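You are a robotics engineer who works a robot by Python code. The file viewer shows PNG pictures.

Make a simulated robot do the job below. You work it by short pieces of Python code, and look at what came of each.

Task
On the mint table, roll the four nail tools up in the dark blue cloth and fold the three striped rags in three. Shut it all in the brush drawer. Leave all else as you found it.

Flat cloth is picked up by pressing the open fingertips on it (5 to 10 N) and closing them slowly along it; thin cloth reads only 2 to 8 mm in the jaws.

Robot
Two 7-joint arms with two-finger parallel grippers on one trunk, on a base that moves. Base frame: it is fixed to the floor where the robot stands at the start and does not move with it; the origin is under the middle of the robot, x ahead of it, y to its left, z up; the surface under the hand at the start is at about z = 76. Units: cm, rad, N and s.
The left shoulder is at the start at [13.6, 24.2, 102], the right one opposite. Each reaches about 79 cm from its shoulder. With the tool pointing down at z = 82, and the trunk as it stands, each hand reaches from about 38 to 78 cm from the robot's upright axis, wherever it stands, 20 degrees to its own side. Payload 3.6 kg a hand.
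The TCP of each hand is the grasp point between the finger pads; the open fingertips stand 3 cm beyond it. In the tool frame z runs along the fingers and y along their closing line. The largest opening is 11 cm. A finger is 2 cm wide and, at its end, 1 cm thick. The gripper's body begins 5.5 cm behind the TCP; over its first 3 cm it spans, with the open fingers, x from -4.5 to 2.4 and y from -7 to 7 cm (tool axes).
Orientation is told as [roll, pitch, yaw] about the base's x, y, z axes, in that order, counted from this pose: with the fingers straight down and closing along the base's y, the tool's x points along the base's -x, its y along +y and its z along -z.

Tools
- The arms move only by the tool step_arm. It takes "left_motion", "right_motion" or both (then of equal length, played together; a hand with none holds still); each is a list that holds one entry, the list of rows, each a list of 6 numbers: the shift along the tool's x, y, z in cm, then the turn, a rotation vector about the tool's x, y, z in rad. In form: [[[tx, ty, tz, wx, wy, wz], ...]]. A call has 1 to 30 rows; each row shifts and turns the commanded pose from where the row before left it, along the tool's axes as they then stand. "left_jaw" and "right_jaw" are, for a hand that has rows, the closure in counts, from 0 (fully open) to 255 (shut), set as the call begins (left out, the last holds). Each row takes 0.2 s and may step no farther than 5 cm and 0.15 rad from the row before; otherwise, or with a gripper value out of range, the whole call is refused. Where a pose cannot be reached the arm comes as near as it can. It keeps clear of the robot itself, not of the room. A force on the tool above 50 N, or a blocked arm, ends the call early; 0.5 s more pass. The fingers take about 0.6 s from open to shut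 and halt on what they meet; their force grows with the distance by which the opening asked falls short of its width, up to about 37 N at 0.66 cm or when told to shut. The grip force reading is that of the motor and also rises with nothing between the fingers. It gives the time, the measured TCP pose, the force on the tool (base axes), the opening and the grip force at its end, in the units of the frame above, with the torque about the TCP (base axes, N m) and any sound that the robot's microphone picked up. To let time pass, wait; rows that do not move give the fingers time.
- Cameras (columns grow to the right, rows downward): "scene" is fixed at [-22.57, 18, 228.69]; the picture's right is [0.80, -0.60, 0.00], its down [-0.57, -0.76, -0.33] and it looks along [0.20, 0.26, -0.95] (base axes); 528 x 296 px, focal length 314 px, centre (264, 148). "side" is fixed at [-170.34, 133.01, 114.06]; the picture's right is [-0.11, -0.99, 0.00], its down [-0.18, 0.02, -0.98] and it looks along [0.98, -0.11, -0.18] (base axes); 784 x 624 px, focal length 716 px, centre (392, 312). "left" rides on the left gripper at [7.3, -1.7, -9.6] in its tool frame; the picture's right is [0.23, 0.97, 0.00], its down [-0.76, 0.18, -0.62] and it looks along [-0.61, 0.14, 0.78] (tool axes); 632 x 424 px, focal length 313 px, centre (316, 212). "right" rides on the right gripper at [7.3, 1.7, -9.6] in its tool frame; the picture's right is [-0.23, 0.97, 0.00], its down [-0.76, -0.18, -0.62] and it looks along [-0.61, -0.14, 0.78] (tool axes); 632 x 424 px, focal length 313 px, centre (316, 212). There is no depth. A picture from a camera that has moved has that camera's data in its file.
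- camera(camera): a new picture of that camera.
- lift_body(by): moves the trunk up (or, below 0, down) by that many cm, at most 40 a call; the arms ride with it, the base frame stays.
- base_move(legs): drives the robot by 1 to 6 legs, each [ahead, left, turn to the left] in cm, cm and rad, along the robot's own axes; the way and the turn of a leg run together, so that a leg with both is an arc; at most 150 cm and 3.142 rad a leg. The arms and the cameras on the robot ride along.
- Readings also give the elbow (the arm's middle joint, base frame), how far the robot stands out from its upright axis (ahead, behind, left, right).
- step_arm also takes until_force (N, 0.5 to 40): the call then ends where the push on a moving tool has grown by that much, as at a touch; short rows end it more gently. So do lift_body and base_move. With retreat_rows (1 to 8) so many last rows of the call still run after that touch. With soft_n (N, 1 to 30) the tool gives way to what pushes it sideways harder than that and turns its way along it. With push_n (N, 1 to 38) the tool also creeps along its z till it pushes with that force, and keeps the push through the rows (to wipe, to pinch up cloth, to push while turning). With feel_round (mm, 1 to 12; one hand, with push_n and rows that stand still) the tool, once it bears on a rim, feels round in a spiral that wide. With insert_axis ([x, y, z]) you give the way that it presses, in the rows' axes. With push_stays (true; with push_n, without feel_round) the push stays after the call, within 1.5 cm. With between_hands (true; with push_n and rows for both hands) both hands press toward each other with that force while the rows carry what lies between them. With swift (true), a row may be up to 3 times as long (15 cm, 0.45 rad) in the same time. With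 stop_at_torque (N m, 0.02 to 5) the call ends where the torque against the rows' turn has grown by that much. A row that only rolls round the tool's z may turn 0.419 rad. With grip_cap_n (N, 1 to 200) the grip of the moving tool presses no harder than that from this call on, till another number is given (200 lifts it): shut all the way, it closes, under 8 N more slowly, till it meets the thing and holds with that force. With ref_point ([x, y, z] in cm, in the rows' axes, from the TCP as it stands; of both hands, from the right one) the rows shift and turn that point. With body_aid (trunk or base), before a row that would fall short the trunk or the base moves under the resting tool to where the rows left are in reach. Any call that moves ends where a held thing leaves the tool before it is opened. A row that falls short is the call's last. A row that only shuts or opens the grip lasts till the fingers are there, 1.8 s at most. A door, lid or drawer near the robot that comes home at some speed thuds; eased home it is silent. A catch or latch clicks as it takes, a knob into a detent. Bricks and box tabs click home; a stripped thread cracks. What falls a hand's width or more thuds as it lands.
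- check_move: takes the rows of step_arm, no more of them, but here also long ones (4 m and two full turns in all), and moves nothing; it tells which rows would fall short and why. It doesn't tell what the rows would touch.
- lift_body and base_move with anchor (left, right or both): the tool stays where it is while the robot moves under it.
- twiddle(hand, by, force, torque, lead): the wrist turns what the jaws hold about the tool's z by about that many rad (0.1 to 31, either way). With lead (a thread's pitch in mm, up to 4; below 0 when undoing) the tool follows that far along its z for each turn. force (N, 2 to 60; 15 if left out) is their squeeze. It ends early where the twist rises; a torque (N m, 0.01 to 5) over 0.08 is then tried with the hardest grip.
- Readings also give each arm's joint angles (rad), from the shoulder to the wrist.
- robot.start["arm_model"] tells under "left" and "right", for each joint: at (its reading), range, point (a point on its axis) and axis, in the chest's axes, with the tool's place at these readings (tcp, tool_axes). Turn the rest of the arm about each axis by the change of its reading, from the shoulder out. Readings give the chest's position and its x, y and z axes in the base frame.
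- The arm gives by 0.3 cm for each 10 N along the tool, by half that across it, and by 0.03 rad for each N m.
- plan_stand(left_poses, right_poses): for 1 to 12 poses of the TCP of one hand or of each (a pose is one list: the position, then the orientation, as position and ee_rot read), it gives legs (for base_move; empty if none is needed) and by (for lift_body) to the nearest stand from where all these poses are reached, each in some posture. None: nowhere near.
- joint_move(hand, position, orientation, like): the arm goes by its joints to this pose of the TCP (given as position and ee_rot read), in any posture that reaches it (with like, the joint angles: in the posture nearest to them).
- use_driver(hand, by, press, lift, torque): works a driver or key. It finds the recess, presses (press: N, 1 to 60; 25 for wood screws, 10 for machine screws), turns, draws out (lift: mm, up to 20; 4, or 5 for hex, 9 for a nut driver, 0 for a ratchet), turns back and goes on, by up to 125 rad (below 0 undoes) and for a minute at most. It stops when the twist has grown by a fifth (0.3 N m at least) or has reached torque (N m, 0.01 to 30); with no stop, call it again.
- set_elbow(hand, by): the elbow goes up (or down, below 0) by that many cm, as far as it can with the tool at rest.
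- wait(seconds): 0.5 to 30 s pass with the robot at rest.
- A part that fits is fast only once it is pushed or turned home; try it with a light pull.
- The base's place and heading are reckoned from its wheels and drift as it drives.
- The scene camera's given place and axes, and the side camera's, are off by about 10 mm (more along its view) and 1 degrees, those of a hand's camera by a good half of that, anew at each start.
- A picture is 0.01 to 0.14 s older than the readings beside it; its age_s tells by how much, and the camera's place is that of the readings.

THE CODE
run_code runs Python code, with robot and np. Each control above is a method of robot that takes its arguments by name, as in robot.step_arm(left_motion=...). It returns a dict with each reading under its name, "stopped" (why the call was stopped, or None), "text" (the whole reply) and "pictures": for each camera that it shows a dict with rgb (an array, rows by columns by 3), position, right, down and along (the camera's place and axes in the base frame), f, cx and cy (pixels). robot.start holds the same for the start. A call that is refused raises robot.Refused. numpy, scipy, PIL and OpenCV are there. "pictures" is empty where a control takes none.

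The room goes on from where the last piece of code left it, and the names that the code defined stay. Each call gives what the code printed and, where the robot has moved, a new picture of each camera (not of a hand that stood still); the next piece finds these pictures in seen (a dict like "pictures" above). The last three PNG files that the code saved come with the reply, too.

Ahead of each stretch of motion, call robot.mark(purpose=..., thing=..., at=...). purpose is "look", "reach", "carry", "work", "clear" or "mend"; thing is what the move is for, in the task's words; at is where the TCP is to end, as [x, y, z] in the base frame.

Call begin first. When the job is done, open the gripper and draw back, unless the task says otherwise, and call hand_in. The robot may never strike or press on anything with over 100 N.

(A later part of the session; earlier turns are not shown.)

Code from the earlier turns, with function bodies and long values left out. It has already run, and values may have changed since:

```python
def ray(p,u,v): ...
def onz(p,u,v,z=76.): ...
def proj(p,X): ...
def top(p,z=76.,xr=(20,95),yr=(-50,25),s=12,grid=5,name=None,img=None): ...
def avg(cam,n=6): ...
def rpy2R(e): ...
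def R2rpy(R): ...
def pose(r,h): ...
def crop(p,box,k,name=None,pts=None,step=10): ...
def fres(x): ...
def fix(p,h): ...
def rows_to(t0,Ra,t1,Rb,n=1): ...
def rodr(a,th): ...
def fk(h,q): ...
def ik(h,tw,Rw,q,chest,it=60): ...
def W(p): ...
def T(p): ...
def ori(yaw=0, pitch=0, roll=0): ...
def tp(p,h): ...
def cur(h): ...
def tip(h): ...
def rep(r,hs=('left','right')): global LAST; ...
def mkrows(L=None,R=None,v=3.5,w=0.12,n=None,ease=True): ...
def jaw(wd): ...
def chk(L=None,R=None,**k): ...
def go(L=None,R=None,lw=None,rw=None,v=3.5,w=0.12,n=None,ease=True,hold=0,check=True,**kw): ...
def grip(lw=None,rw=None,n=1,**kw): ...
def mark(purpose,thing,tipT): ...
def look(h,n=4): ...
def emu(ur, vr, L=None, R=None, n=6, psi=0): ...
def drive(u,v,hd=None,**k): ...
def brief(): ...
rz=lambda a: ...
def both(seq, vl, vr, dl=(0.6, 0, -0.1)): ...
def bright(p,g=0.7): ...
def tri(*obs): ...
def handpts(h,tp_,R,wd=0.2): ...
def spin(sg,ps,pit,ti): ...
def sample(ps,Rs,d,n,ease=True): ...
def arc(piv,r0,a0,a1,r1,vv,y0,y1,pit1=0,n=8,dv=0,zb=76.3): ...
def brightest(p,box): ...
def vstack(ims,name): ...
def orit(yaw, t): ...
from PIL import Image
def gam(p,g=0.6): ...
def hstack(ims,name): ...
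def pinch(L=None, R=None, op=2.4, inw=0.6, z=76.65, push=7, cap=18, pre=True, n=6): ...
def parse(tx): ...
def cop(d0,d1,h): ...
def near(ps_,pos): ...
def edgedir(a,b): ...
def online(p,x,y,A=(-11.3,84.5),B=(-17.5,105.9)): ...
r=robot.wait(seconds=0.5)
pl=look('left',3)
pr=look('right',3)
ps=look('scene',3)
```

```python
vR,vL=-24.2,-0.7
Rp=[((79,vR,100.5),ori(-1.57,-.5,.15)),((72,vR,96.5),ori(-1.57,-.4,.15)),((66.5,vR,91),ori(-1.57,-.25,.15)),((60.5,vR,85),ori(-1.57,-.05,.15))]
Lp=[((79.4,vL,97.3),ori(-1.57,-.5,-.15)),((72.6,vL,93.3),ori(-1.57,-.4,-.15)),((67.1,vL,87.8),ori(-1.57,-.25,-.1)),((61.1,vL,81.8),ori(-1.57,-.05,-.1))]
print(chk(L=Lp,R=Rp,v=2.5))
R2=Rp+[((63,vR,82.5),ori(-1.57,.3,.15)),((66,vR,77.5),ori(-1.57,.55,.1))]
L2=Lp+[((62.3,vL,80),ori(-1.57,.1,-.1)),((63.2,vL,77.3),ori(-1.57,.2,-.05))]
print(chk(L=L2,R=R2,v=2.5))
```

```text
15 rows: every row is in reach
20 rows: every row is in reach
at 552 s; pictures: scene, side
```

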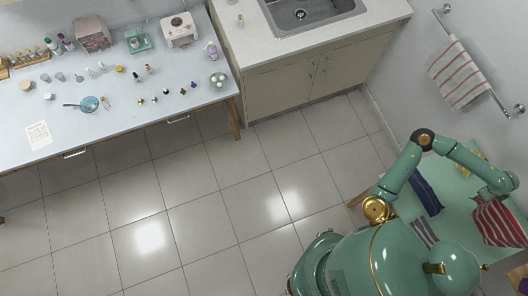

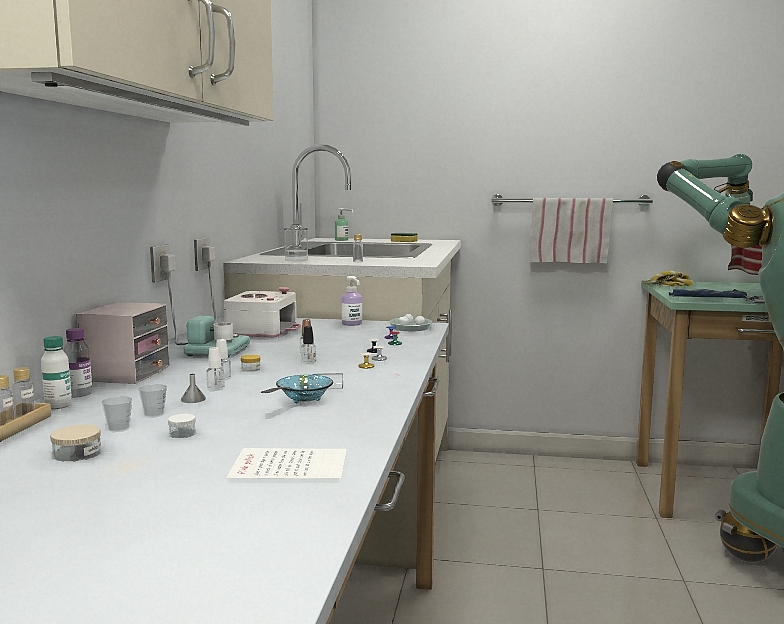

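```python
Rp=[((80,vR,100.8),ori(-1.57,-.55,.15)),((72.5,vR,97.8),ori(-1.57,-.4,.15)),((67,vR,92),ori(-1.57,-.25,.15))]
Lp=[((80.4,vL,97.6),ori(-1.57,-.55,-.15)),((73,vL,94.6),ori(-1.57,-.4,-.15)),((67.5,vL,88.8),ori(-1.57,-.25,-.1))]
mark('work','red striped rag',(67,vR,92))
go(L=Lp,R=Rp,v=2.2)
pl=look('left',3); pr=look('right',3); ps=look('scene',3)
hstack([Image.fromarray(gam(pl)['rgb']),Image.fromarray(gam(pr)['rgb'])],'a.png')
hstack([top(gam(p),76.4,(55,90),(-32,8),s=14) for p in (pl,pr)],'b.png')
crop(ps,(390,170,528,296),6,'c.png')
```

```text
t=555.2 stopped=None
 left: tcp[66.79, -0.38, 91.74] tip[67.53, -0.68, 88.85] rpy[0.25, -0.1, -1.57] F[0.3, -0.3, 0.2] w=0.25 gf=19.0 q[2.3, 0.6, -1.9, 1.8, 2.1, -1.5, 0.1]
 right: tcp[66.31, -24.75, 94.88] tip[67.06, -24.33, 92.01] rpy[0.25, 0.15, -1.57] F[0.9, 0.7, 0.2] w=0.19 gf=19.3 q[2.3, 0.7, -1.7, 1.8, -1.9, 1.6, -0.9]
 {"left joints allow a turn about the tool's z of": [3.84, -3.316], "right joints allow a turn about the tool's z of": [4.363, -2.094]}
at 555 s; pictures: scene, right, left, side, a.png, b.png, c.png
```

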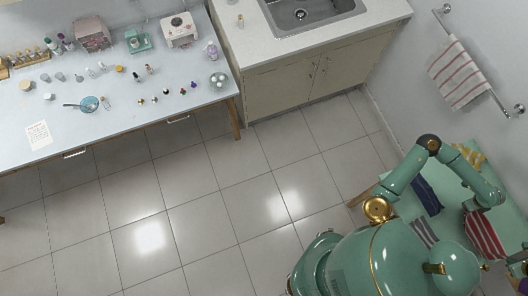

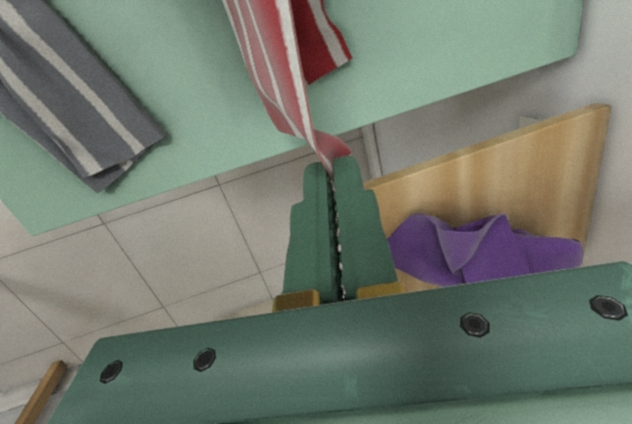

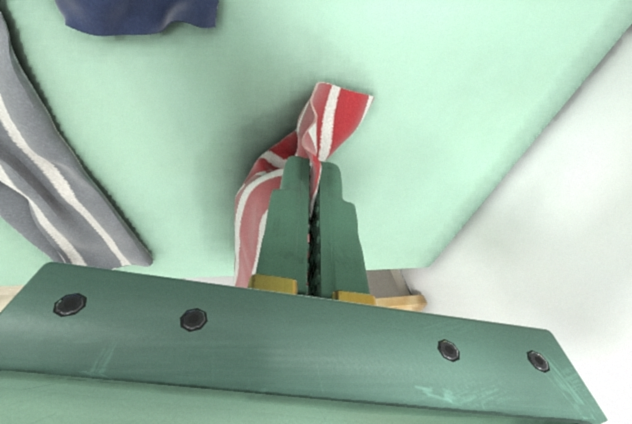

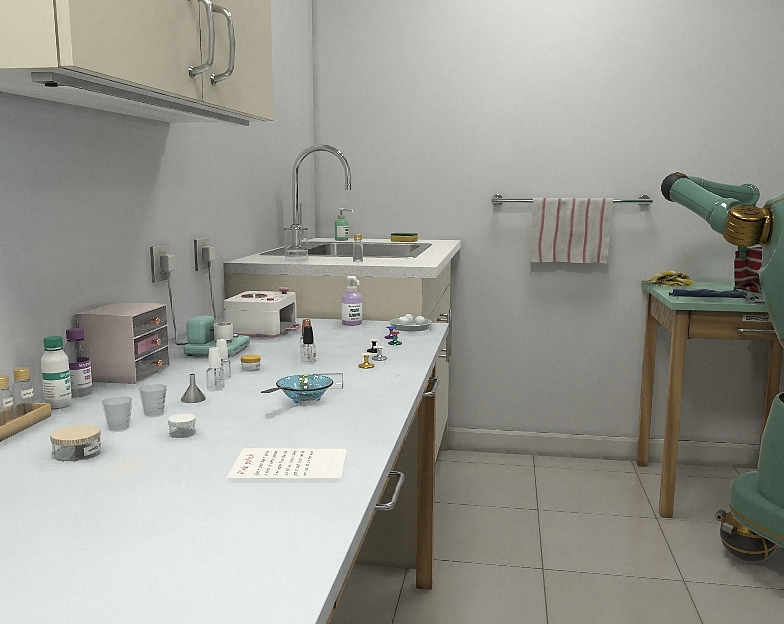

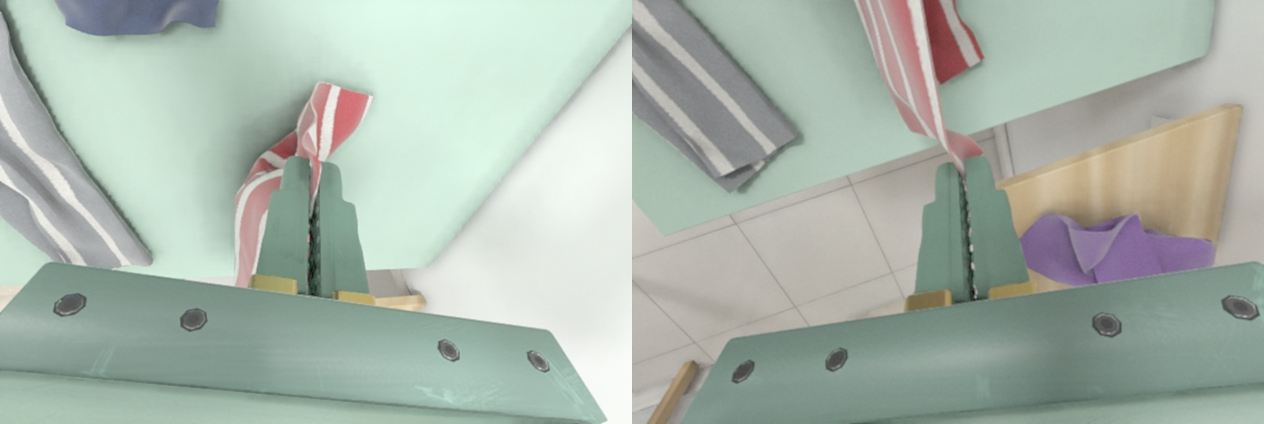

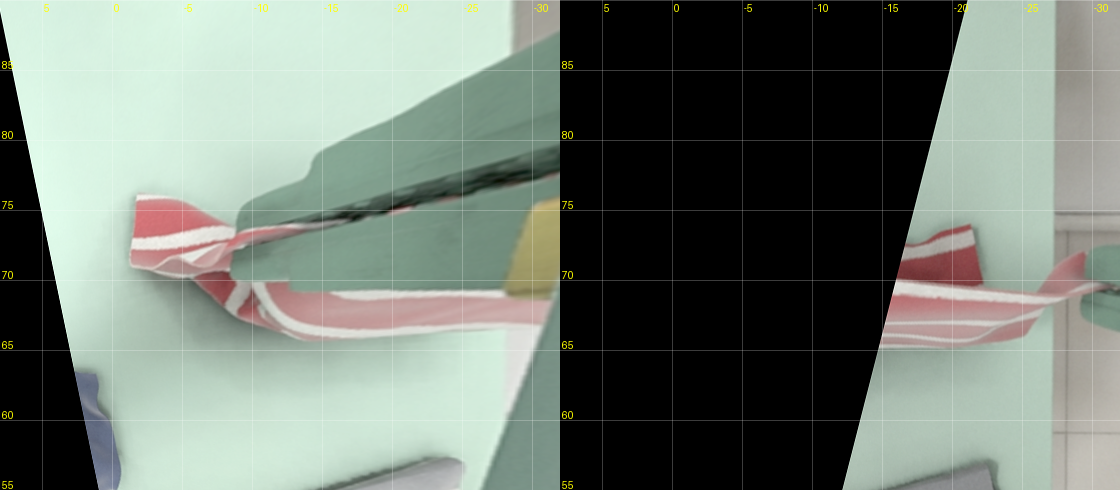

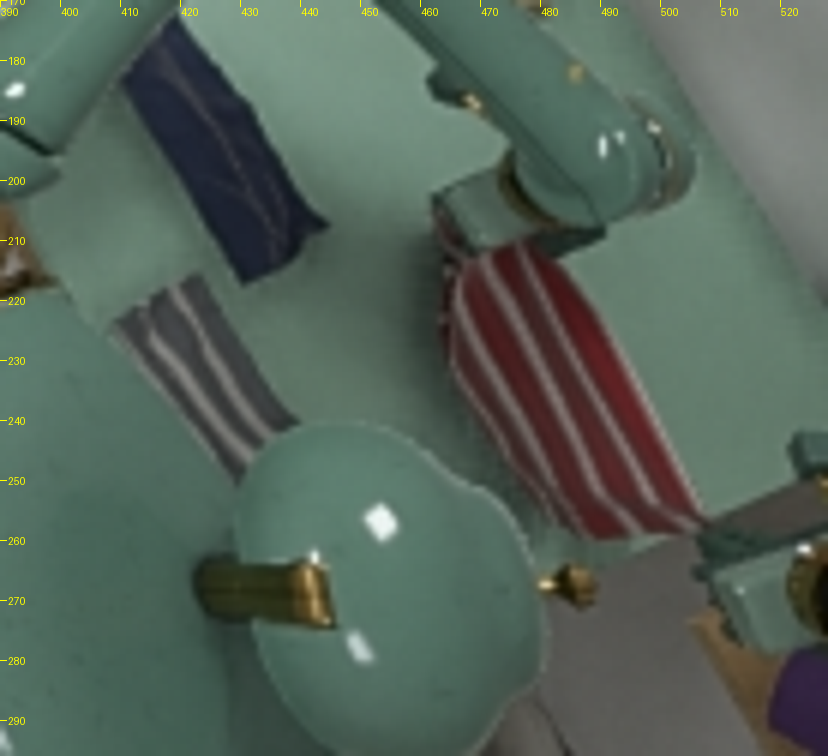

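```python
Rp=[((62.5,vR,86.5),ori(-1.57,-.1,.15)),((59.3,vR,83),ori(-1.57,0,.15))]
Lp=[((63.3,vL,83.6),ori(-1.57,-.1,-.1)),((60.6,vL,80.6),ori(-1.57,0,-.1))]
mark('work','red striped rag',Rp[-1][0])
go(L=Lp,R=Rp,v=2.2)
pl=look('left',3); pr=look('right',3); ps=look('scene',3)
hstack([Image.fromarray(gam(pl)['rgb']),Image.fromarray(gam(pr)['rgb'])],'a.png')
hstack([top(gam(p),76.4,(50,85),(-32,8),s=14) for p in (pl,pr)],'b.png')
crop(ps,(390,170,528,296),6,'c.png')
```

```text
t=557.3 stopped=None
 left: tcp[60.62, -0.46, 83.58] tip[60.63, -0.76, 80.6] rpy[0.0, -0.1, -1.57] F[0.5, 0.1, 0.6] w=0.25 gf=18.7 q[2.2, 0.6, -1.9, 1.9, 2.2, -1.4, 0.1]
 right: tcp[59.24, -24.66, 85.94] tip[59.24, -24.21, 82.97] rpy[0.0, 0.15, -1.57] F[0.2, 0.5, 0.4] w=0.19 gf=18.8 q[2.1, 0.7, -1.7, 2.0, -1.9, 1.6, -0.8]
 {"left joints allow a turn about the tool's z of": [3.84, -3.316], "right joints allow a turn about the tool's z of": [4.363, -2.094]}
at 557 s; pictures: scene, right, left, side, a.png, b.png, c.png
```

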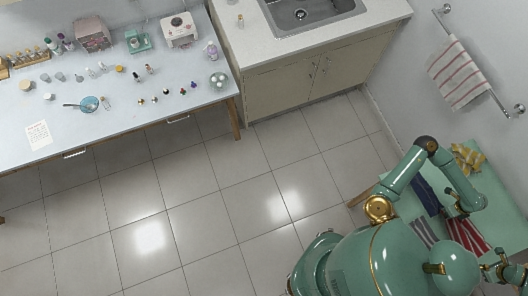

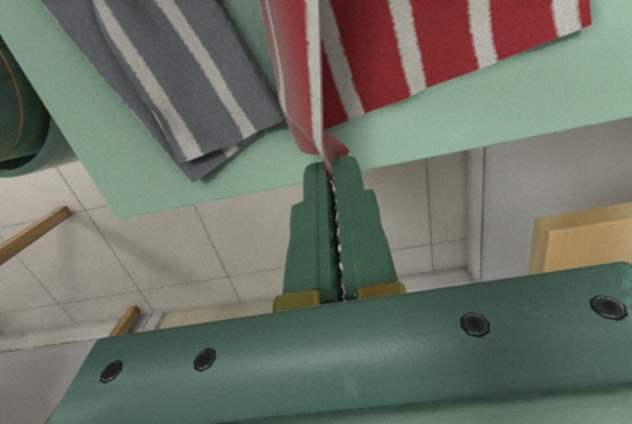

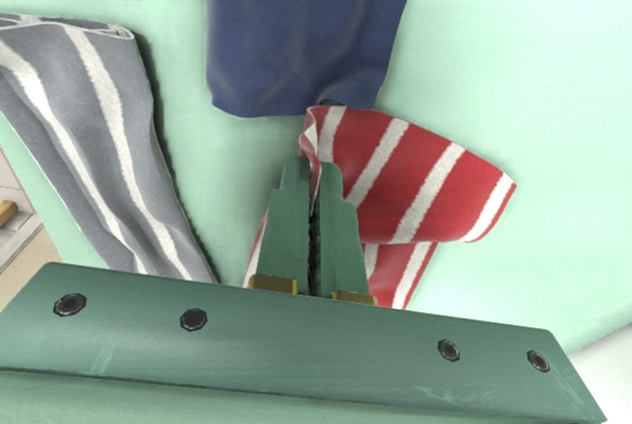

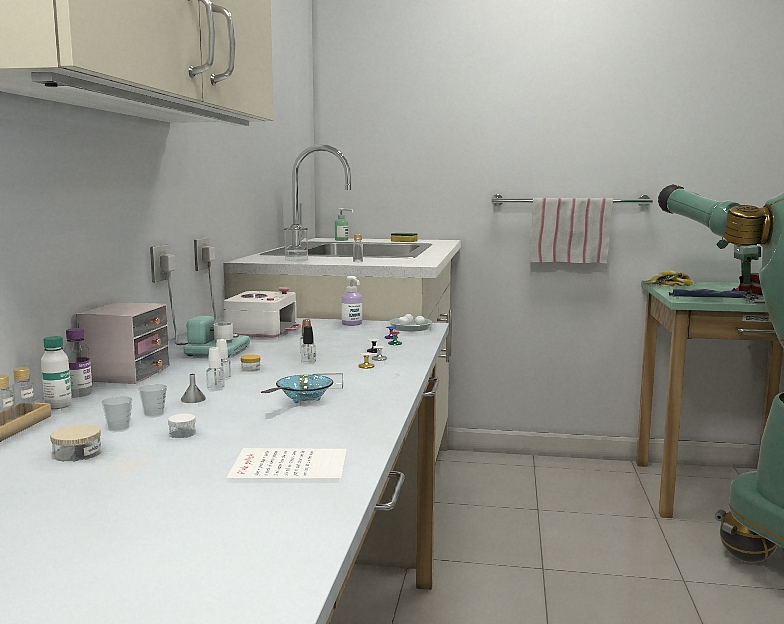

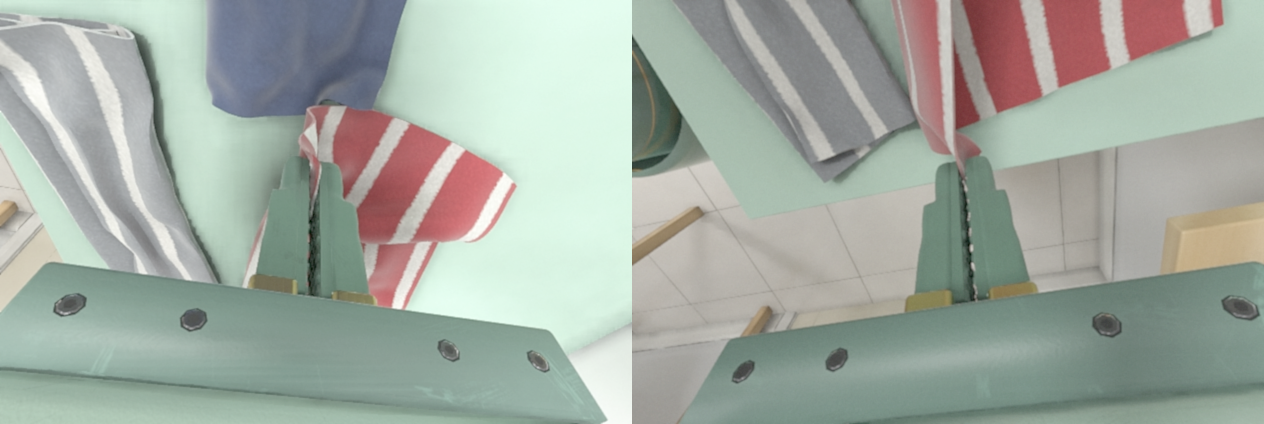

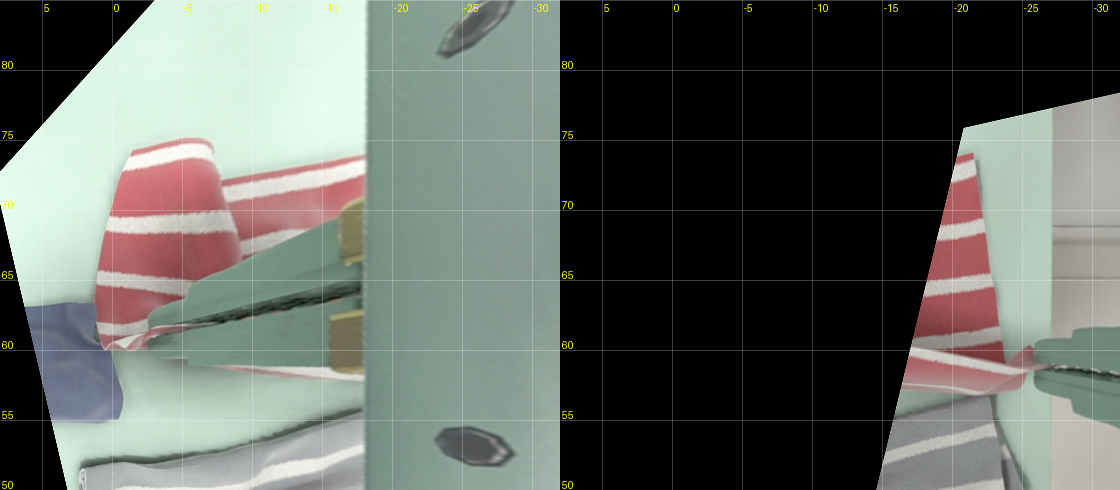

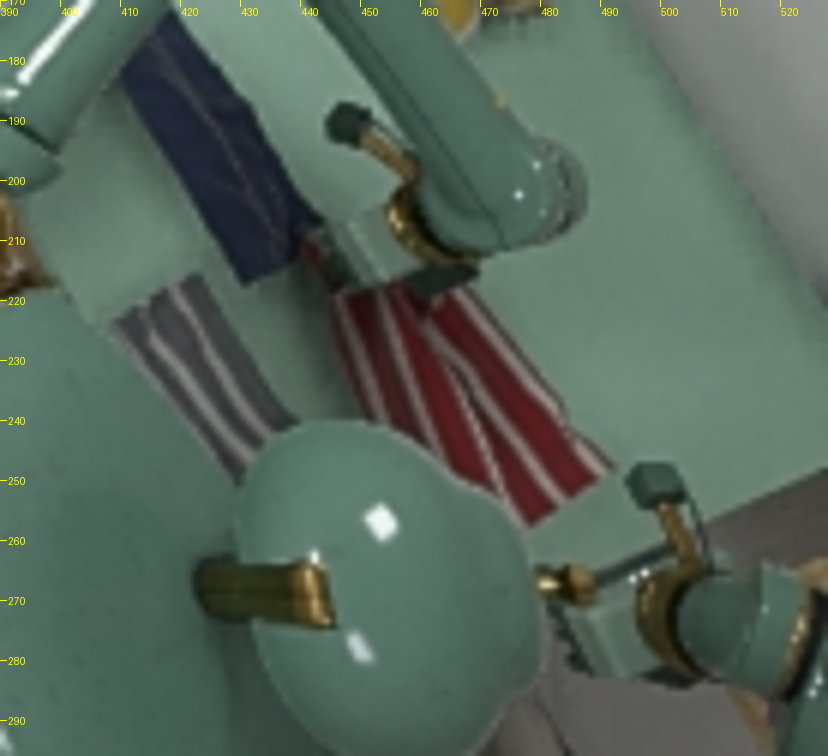

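```python
Rp=[((62.5,vR,81.6),ori(-1.57,.3,.15)),((65.8,vR+.2,77.6),ori(-1.57,.6,.1))]
Lp=[((61.6,vL,79.6),ori(-1.57,.12,-.1)),((62.4,vL-.1,77.6),ori(-1.57,.3,-.1))]
mark('work','red striped rag',Rp[-1][0])
go(L=Lp,R=Rp,v=2)
pl=look('left',3); pr=look('right',3); ps=look('scene',3)
hstack([Image.fromarray(gam(pl)['rgb']),Image.fromarray(gam(pr)['rgb'])],'a.png')
hstack([top(gam(p),76.6,(50,85),(-32,8),s=14) for p in (pl,pr)],'b.png')
crop(ps,(390,170,528,296),6,'c.png')
```

```text
t=559.2 stopped=None
 left: tcp[63.21, -0.58, 80.44] tip[62.33, -0.86, 77.59] rpy[-0.3, -0.1, -1.57] F[0.7, 0.3, 0.9] w=0.25 gf=18.6 q[2.1, 0.4, -1.9, 1.5, 2.5, -1.7, -0.1]
 right: tcp[67.51, -24.21, 80.08] tip[65.82, -23.96, 77.62] rpy[-0.6, 0.1, -1.57] F[-0.9, 1.0, -0.3] w=0.19 gf=19.1 q[2.0, 0.2, -2.0, 0.9, -1.6, 2.2, -1.8]
 {"left joints allow a turn about the tool's z of": [3.665, -3.491], "right joints allow a turn about the tool's z of": [4.712, -1.222]}
at 559 s; pictures: scene, right, left, side, a.png, b.png, c.png
```

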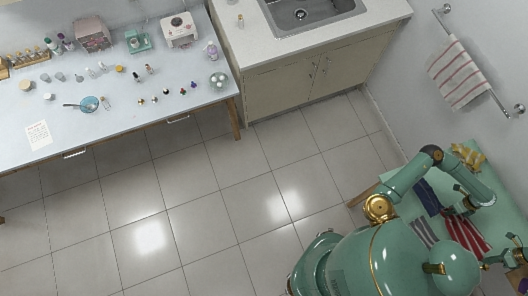

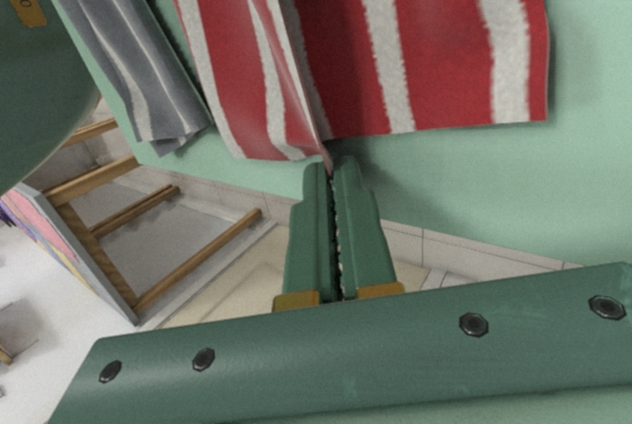

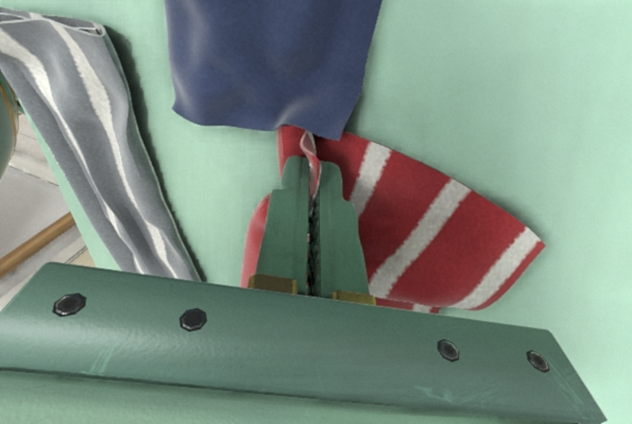

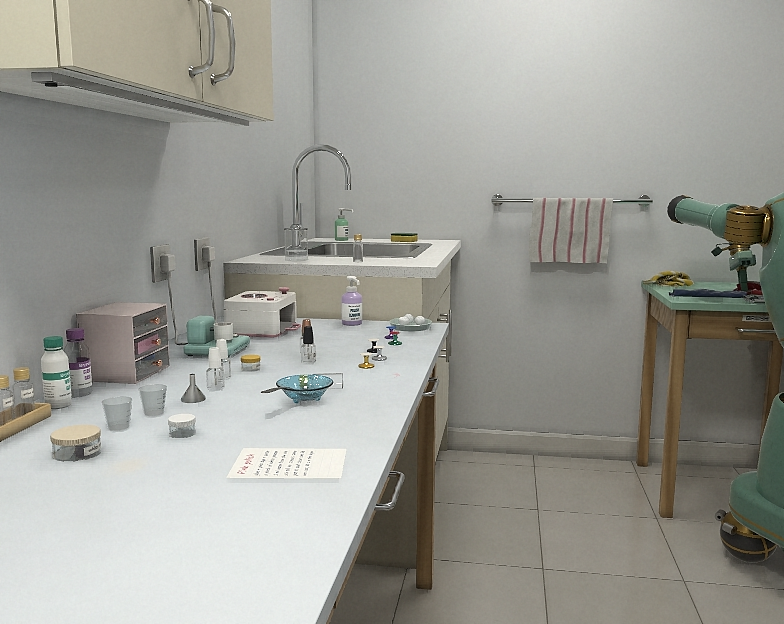

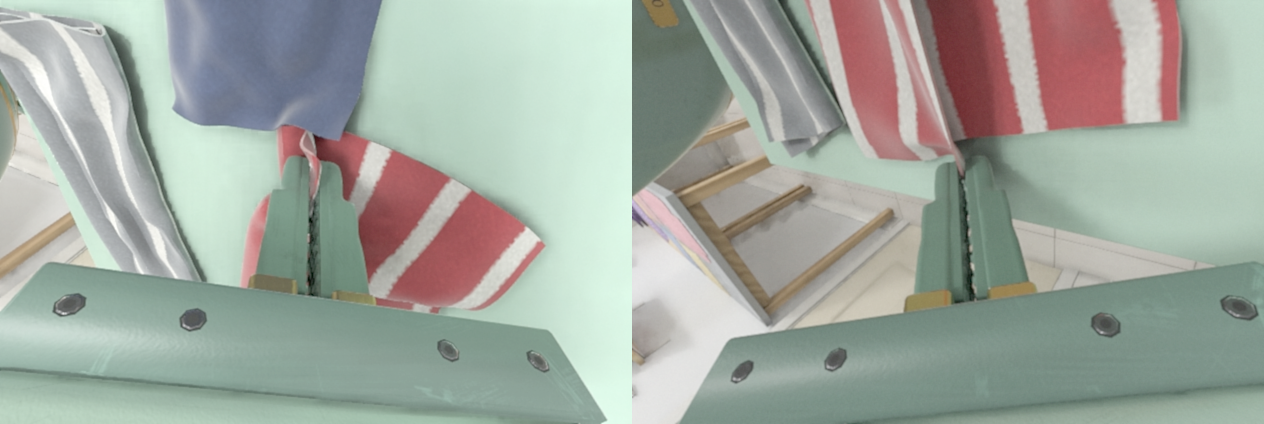

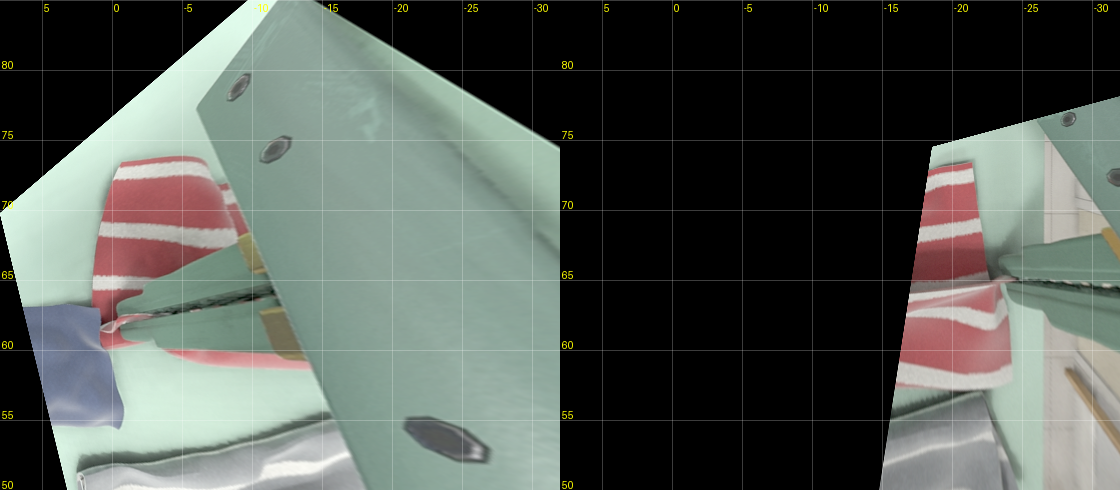

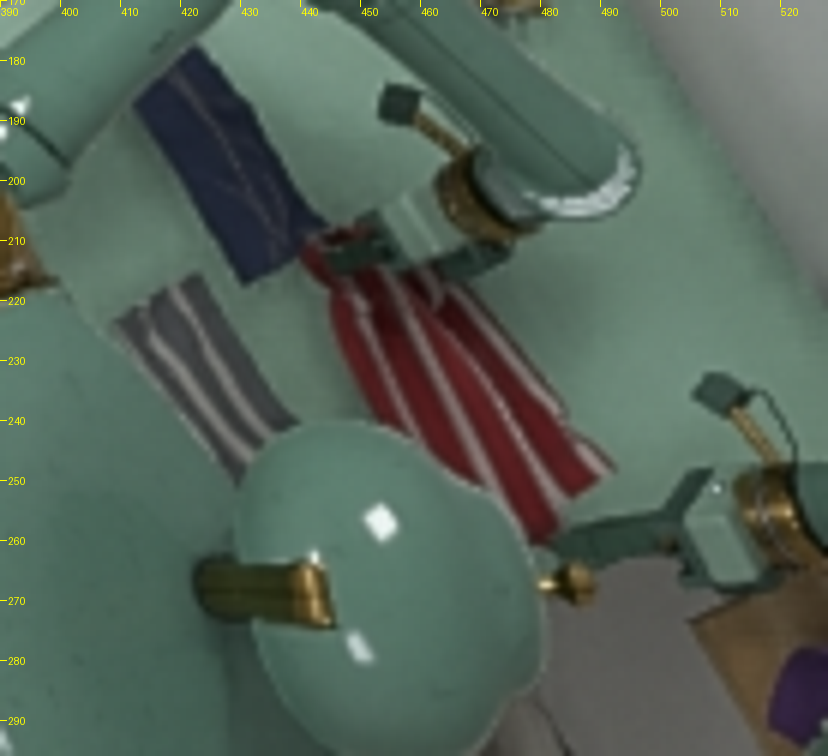

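```python
mark('clear','red striped rag',(66,-1,81))
go(L=[((63.3,-0.8,77.6),ori(-1.57,.25,-.1))],R=[((66.1,-24.1,77.7),ori(-1.57,.6,.1))],lw=2.2,rw=1.2,n=3,ease=False,check=False)
RLf=ori(-.785,-.05,0); RRf=ori(-2.356,-.05,0)
mark('reach','red striped rag',(71.3,-2.7,83))
go(L=[((66.6,-0.4,77.8),ori(-1.57,.15,-.05)),((69,-0.8,81.5),ori(-1.3,.05,0)),((71.3,-2.5,84),RLf)],R=[((68,-25.6,79.2),ori(-1.57,.5,.1)),((70,-23.5,83),ori(-1.9,.2,0)),((71.3,-19.8,84),RRf)],lw=3.6,rw=3.6,v=2.5)
pl=look('left',3); pr=look('right',3); ps=look('scene',3)
hstack([Image.fromarray(gam(pl)['rgb']),Image.fromarray(gam(pr)['rgb'])],'a.png')
hstack([top(gam(p),76.5,(50,85),(-32,8),s=16) for p in (pl,pr)],'b.png')
crop(ps,(390,170,528,296),6,'c.png')
```

```text
t=560.3 stopped=None
 left: tcp[64.12, -0.49, 80.53] tip[63.36, -0.8, 77.64] rpy[-0.26, -0.1, -1.57] F[0.1, -0.3, 0.4] w=2.17 gf=0.1 q[2.1, 0.4, -1.9, 1.5, 2.5, -1.6, -0.1]
 right: tcp[67.82, -24.3, 80.12] tip[66.12, -24.07, 77.66] rpy[-0.6, 0.09, -1.57] F[-0.4, 0.7, -0.2] w=1.18 gf=0.1 q[2.0, 0.2, -2.0, 0.9, -1.6, 2.2, -1.8]
 {"left joints allow a turn about the tool's z of": [3.665, -3.491], "right joints allow a turn about the tool's z of": [4.712, -1.222]}
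t=563.0 stopped=None
 left: tcp[71.11, -2.52, 86.97] tip[71.26, -2.51, 83.97] rpy[0.04, -0.03, -0.79] F[0.6, 0.4, 0.6] w=3.56 gf=0.1 q[2.3, 0.3, -2.1, 1.4, 2.4, -1.5, 0.6]
 right: tcp[71.1, -19.88, 87.1] tip[71.26, -19.86, 84.1] rpy[0.04, 0.04, -2.36] F[0.1, 0.7, 0.3] w=3.56 gf=0.1 q[2.1, 0.3, -1.8, 1.4, -1.9, 1.7, -0.3]
 {"left joints allow a turn about the tool's z of": [4.363, -2.793], "right joints allow a turn about the tool's z of": [3.665, -2.618]}
at 563 s; pictures: scene, right, left, side, a.png, b.png, c.png
```

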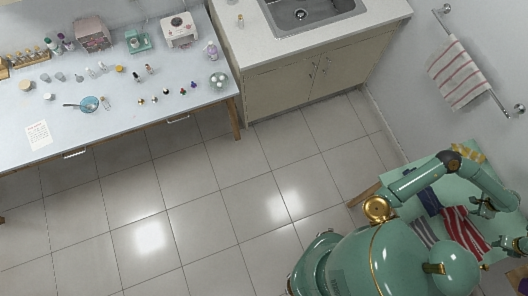

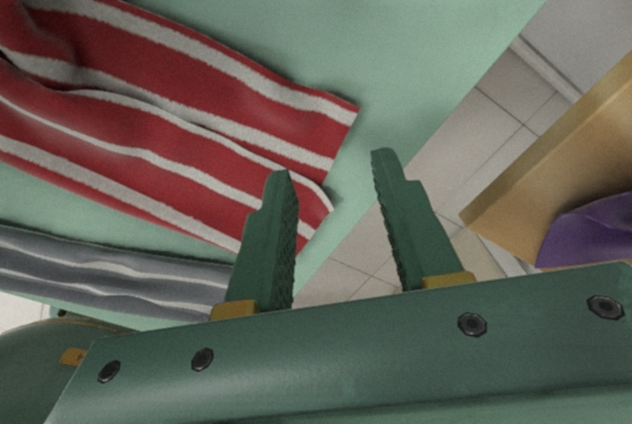

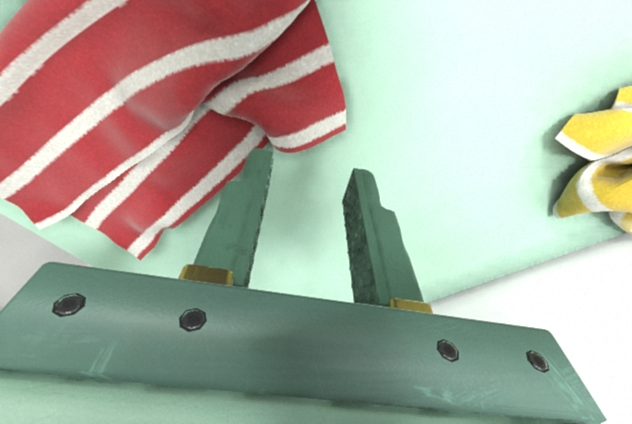

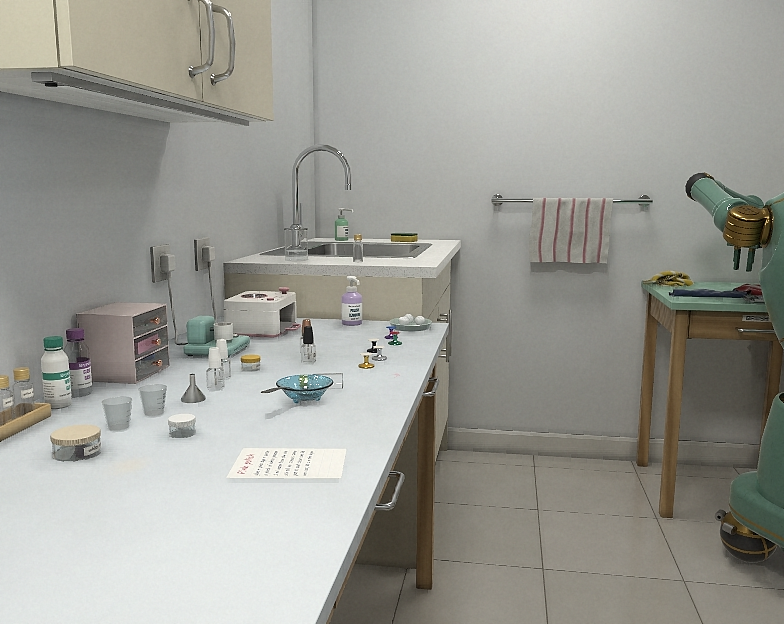

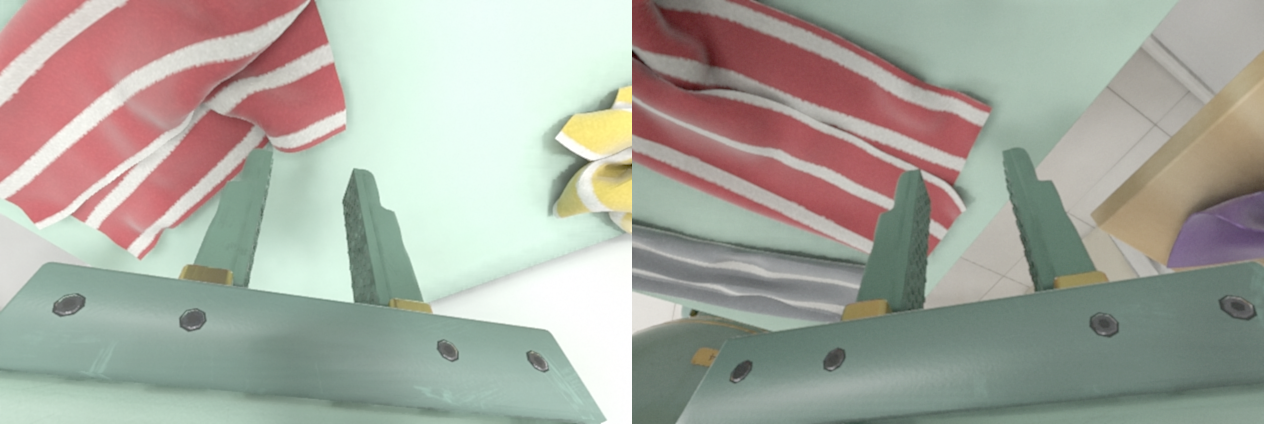

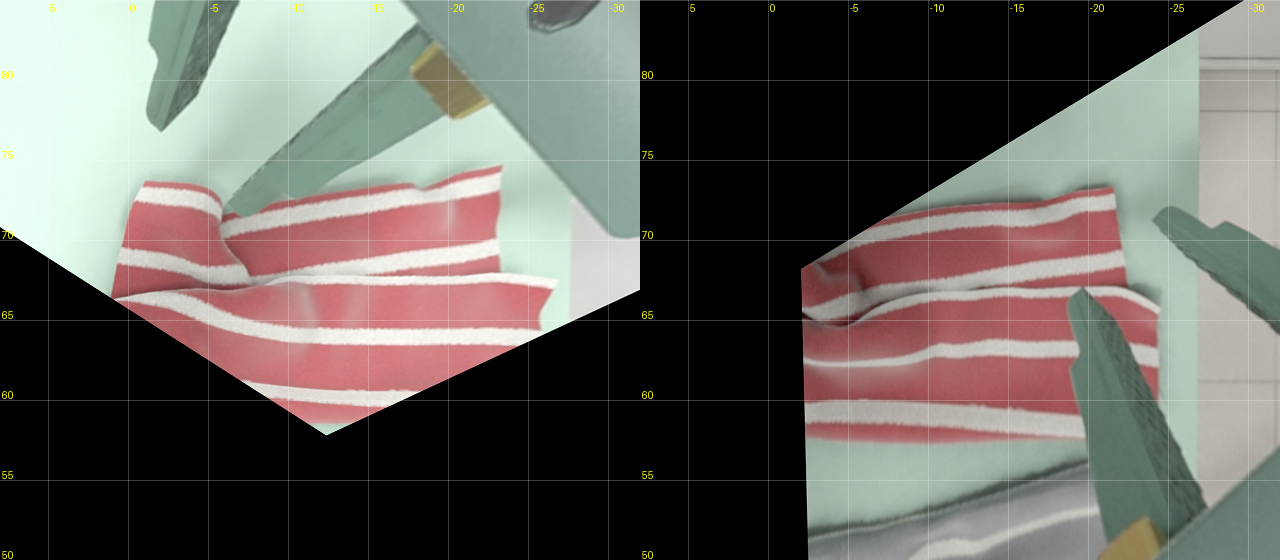

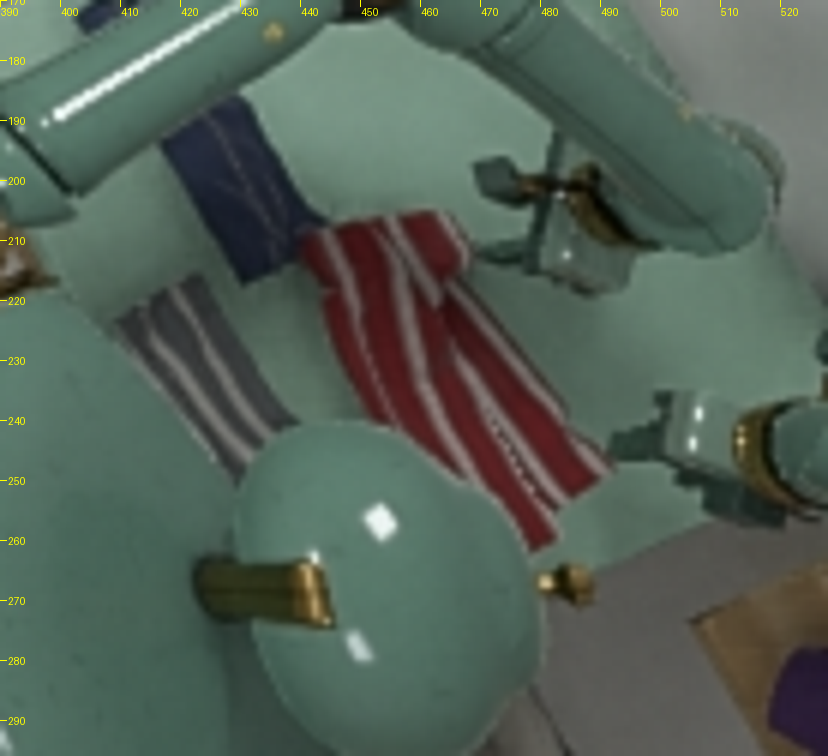

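```python
mark('reach','red striped rag',(71.4,0.7,76.65))
go(L=[((71.3,-1.9,79.8),RLf),((71.4,0.6,76.9),RLf)],R=[((71.2,-19.5,79.8),RRf),((71.2,-19.6,76.9),RRf)],v=1.6,lw=3.6,rw=3.6)
pl=look('left',3); pr=look('right',3)
hstack([Image.fromarray(gam(pl)['rgb']),Image.fromarray(gam(pr)['rgb'])],'a.png')
hstack([top(gam(p),76.5,(60,80),vr,s=24,grid=2) for p,vr in ((pl,(-12,8)),(pr,(-28,-8)))],'b.png')
```

```text
t=565.0 stopped=None
 left: tcp[71.23, 0.64, 79.87] tip[71.37, 0.63, 76.87] rpy[0.03, -0.03, -0.78] F[0.5, 0.4, 0.6] w=3.56 gf=0.0 q[2.2, 0.3, -2.1, 1.4, 2.3, -1.4, 0.6]
 right: tcp[71.1, -19.55, 79.86] tip[71.25, -19.57, 76.86] rpy[0.04, 0.03, -2.36] F[0.1, 0.2, 0.5] w=3.56 gf=0.1 q[2.0, 0.3, -1.8, 1.4, -2.0, 1.6, -0.2]
 {"left joints allow a turn about the tool's z of": [3.84, -2.618], "right joints allow a turn about the tool's z of": [3.665, -2.793]}
at 565 s; pictures: scene, right, left, side, a.png, b.png
```

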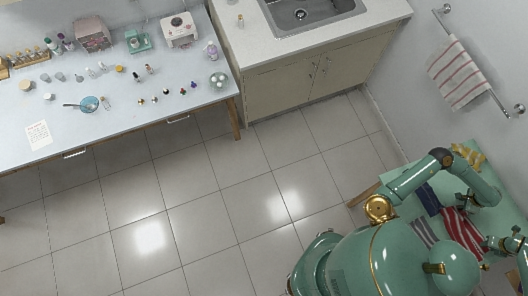

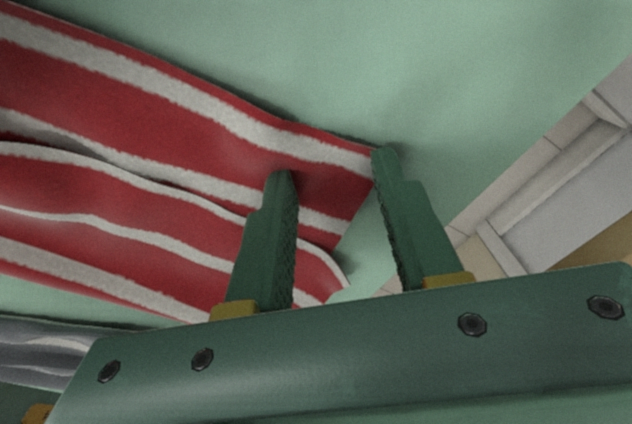

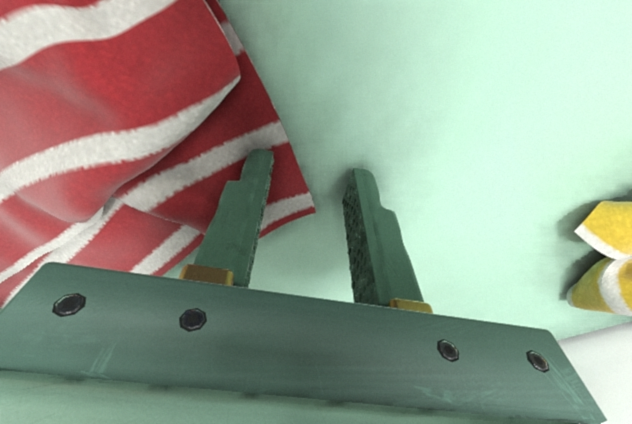

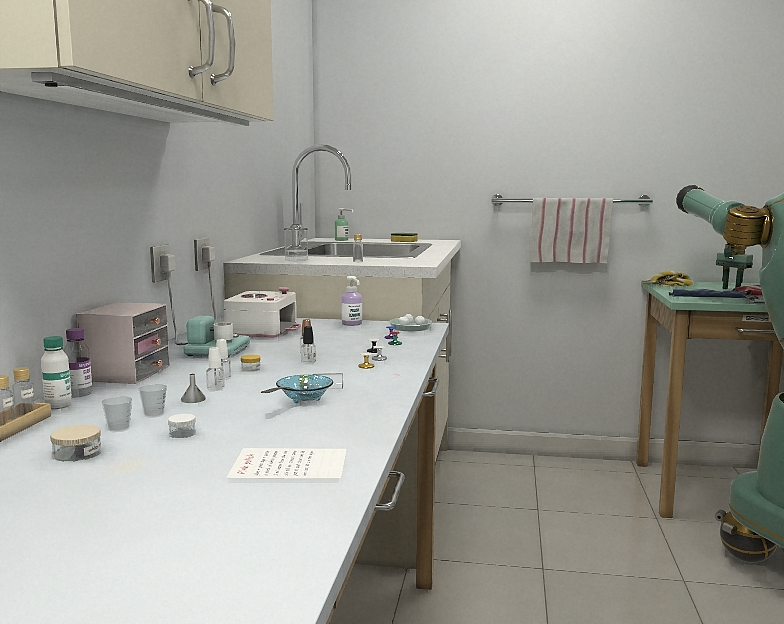

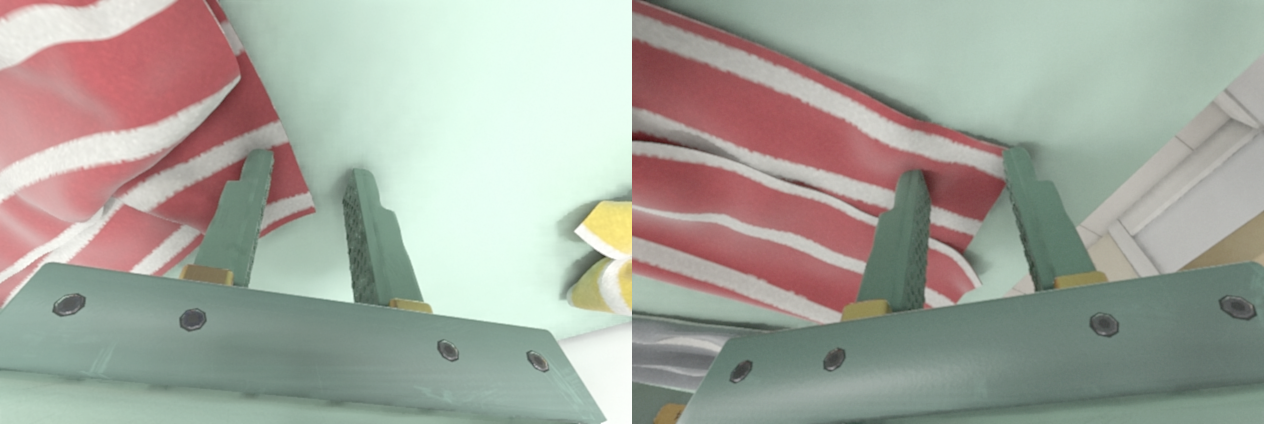

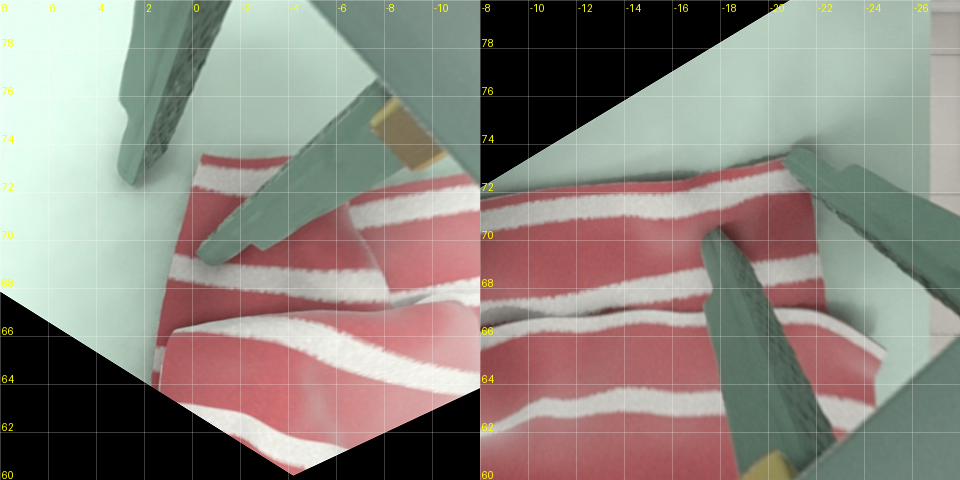

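```python
mark('reach','red striped rag',(71.5,-2.3,76.65))
go(L=[((71.45,-0.8,78),RLf),((71.5,-2.3,77.7),RLf)],v=1.5,check=False)
pinch(L=((71.5,-2.3),RLf,(-1,-1)),R=((71.25,-19.6),RRf,(-1,1)),op=3.6,inw=0.4,push=8,pre=False)
r=robot.wait(seconds=0.5); rep(r,['left','right'])
pl=look('left',3); pr=look('right',3)
hstack([Image.fromarray(gam(pl)['rgb']),Image.fromarray(gam(pr)['rgb'])],'a.png')
```

```text
t=566.2 stopped=None
 left: tcp[71.39, -2.33, 80.67] tip[71.56, -2.33, 77.67] rpy[0.04, -0.04, -0.78] F[0.5, 0.4, 0.6] w=3.56 gf=0.0 q[2.2, 0.3, -2.1, 1.4, 2.3, -1.4, 0.6]
 {"left joints allow a turn about the tool's z of": [4.014, -2.618]}
t=566.9 stopped=None
 left: tcp[71.28, -2.34, 79.74] tip[71.42, -2.33, 76.74] rpy[0.04, -0.03, -0.78] F[0.3, 0.3, 0.5] w=3.56 gf=0.1 q[2.2, 0.3, -2.1, 1.4, 2.3, -1.3, 0.6]
 right: tcp[71.16, -19.6, 79.68] tip[71.31, -19.59, 76.68] rpy[0.03, 0.04, -2.36] F[0.7, 0.6, -0.1] w=3.56 gf=0.1 q[2.0, 0.3, -1.8, 1.4, -2.0, 1.6, -0.2]
 {"left joints allow a turn about the tool's z of": [4.014, -2.618], "right joints allow a turn about the tool's z of": [3.665, -2.793]}
t=567.7 stopped=None
 left: tcp[71.28, -2.35, 79.61] tip[71.42, -2.36, 76.61] rpy[0.03, -0.03, -0.78] F[1.8, 0.7, 6.9] w=3.53 gf=0.1 q[2.2, 0.3, -2.1, 1.4, 2.3, -1.3, 0.6]
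 right: tcp[71.15, -19.57, 79.52] tip[71.3, -19.55, 76.52] rpy[0.03, 0.04, -2.36] F[-0.4, -0.7, 8.9] w=3.56 gf=0.1 q[2.0, 0.3, -1.8, 1.4, -2.0, 1.6, -0.2]
 {'left_mean force': [0.37, 0.51, 4.84], 'right_mean force': [0.44, -0.72, 4.93], "left joints allow a turn about the tool's z of": [3.84, -2.618], "right joints allow a turn about the tool's z of": [3.665, -2.793]}
t=574.5 stopped=None
 left: tcp[71.07, -2.57, 79.55] tip[71.23, -2.58, 76.55] rpy[0.03, -0.04, -0.79] F[1.6, 1.1, 6.0] w=0.0 gf=4.2 q[2.2, 0.3, -2.1, 1.4, 2.3, -1.3, 0.6]
 right: tcp[70.88, -19.28, 79.48] tip[71.02, -19.27, 76.48] rpy[0.03, 0.04, -2.35] F[0.9, -1.7, 9.7] w=0.0 gf=0.0 q[2.0, 0.3, -1.8, 1.4, -2.0, 1.6, -0.2]
 {'left_mean force': [1.8, 1.11, 8.27], 'right_mean force': [0.78, -1.21, 7.71], "left joints allow a turn about the tool's z of": [4.014, -2.618], "right joints allow a turn about the tool's z of": [3.665, -2.793]}
t=575.0 stopped=None
 left: tcp[71.08, -2.57, 79.54] tip[71.24, -2.58, 76.54] rpy[0.03, -0.04, -0.79] F[1.2, 1.2, 7.0] w=0.0 gf=4.1 q[2.2, 0.3, -2.1, 1.4, 2.3, -1.3, 0.6]
 right: tcp[70.88, -19.28, 79.48] tip[71.02, -19.27, 76.48] rpy[0.03, 0.04, -2.35] F[1.0, -1.5, 8.9] w=0.0 gf=0.3 q[2.0, 0.3, -1.8, 1.4, -2.0, 1.6, -0.2]
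 {'left_mean force': [1.57, 0.78, 6.93], 'right_mean force': [0.82, -1.58, 8.92]}
at 575 s; pictures: scene, right, left, side, a.png
```

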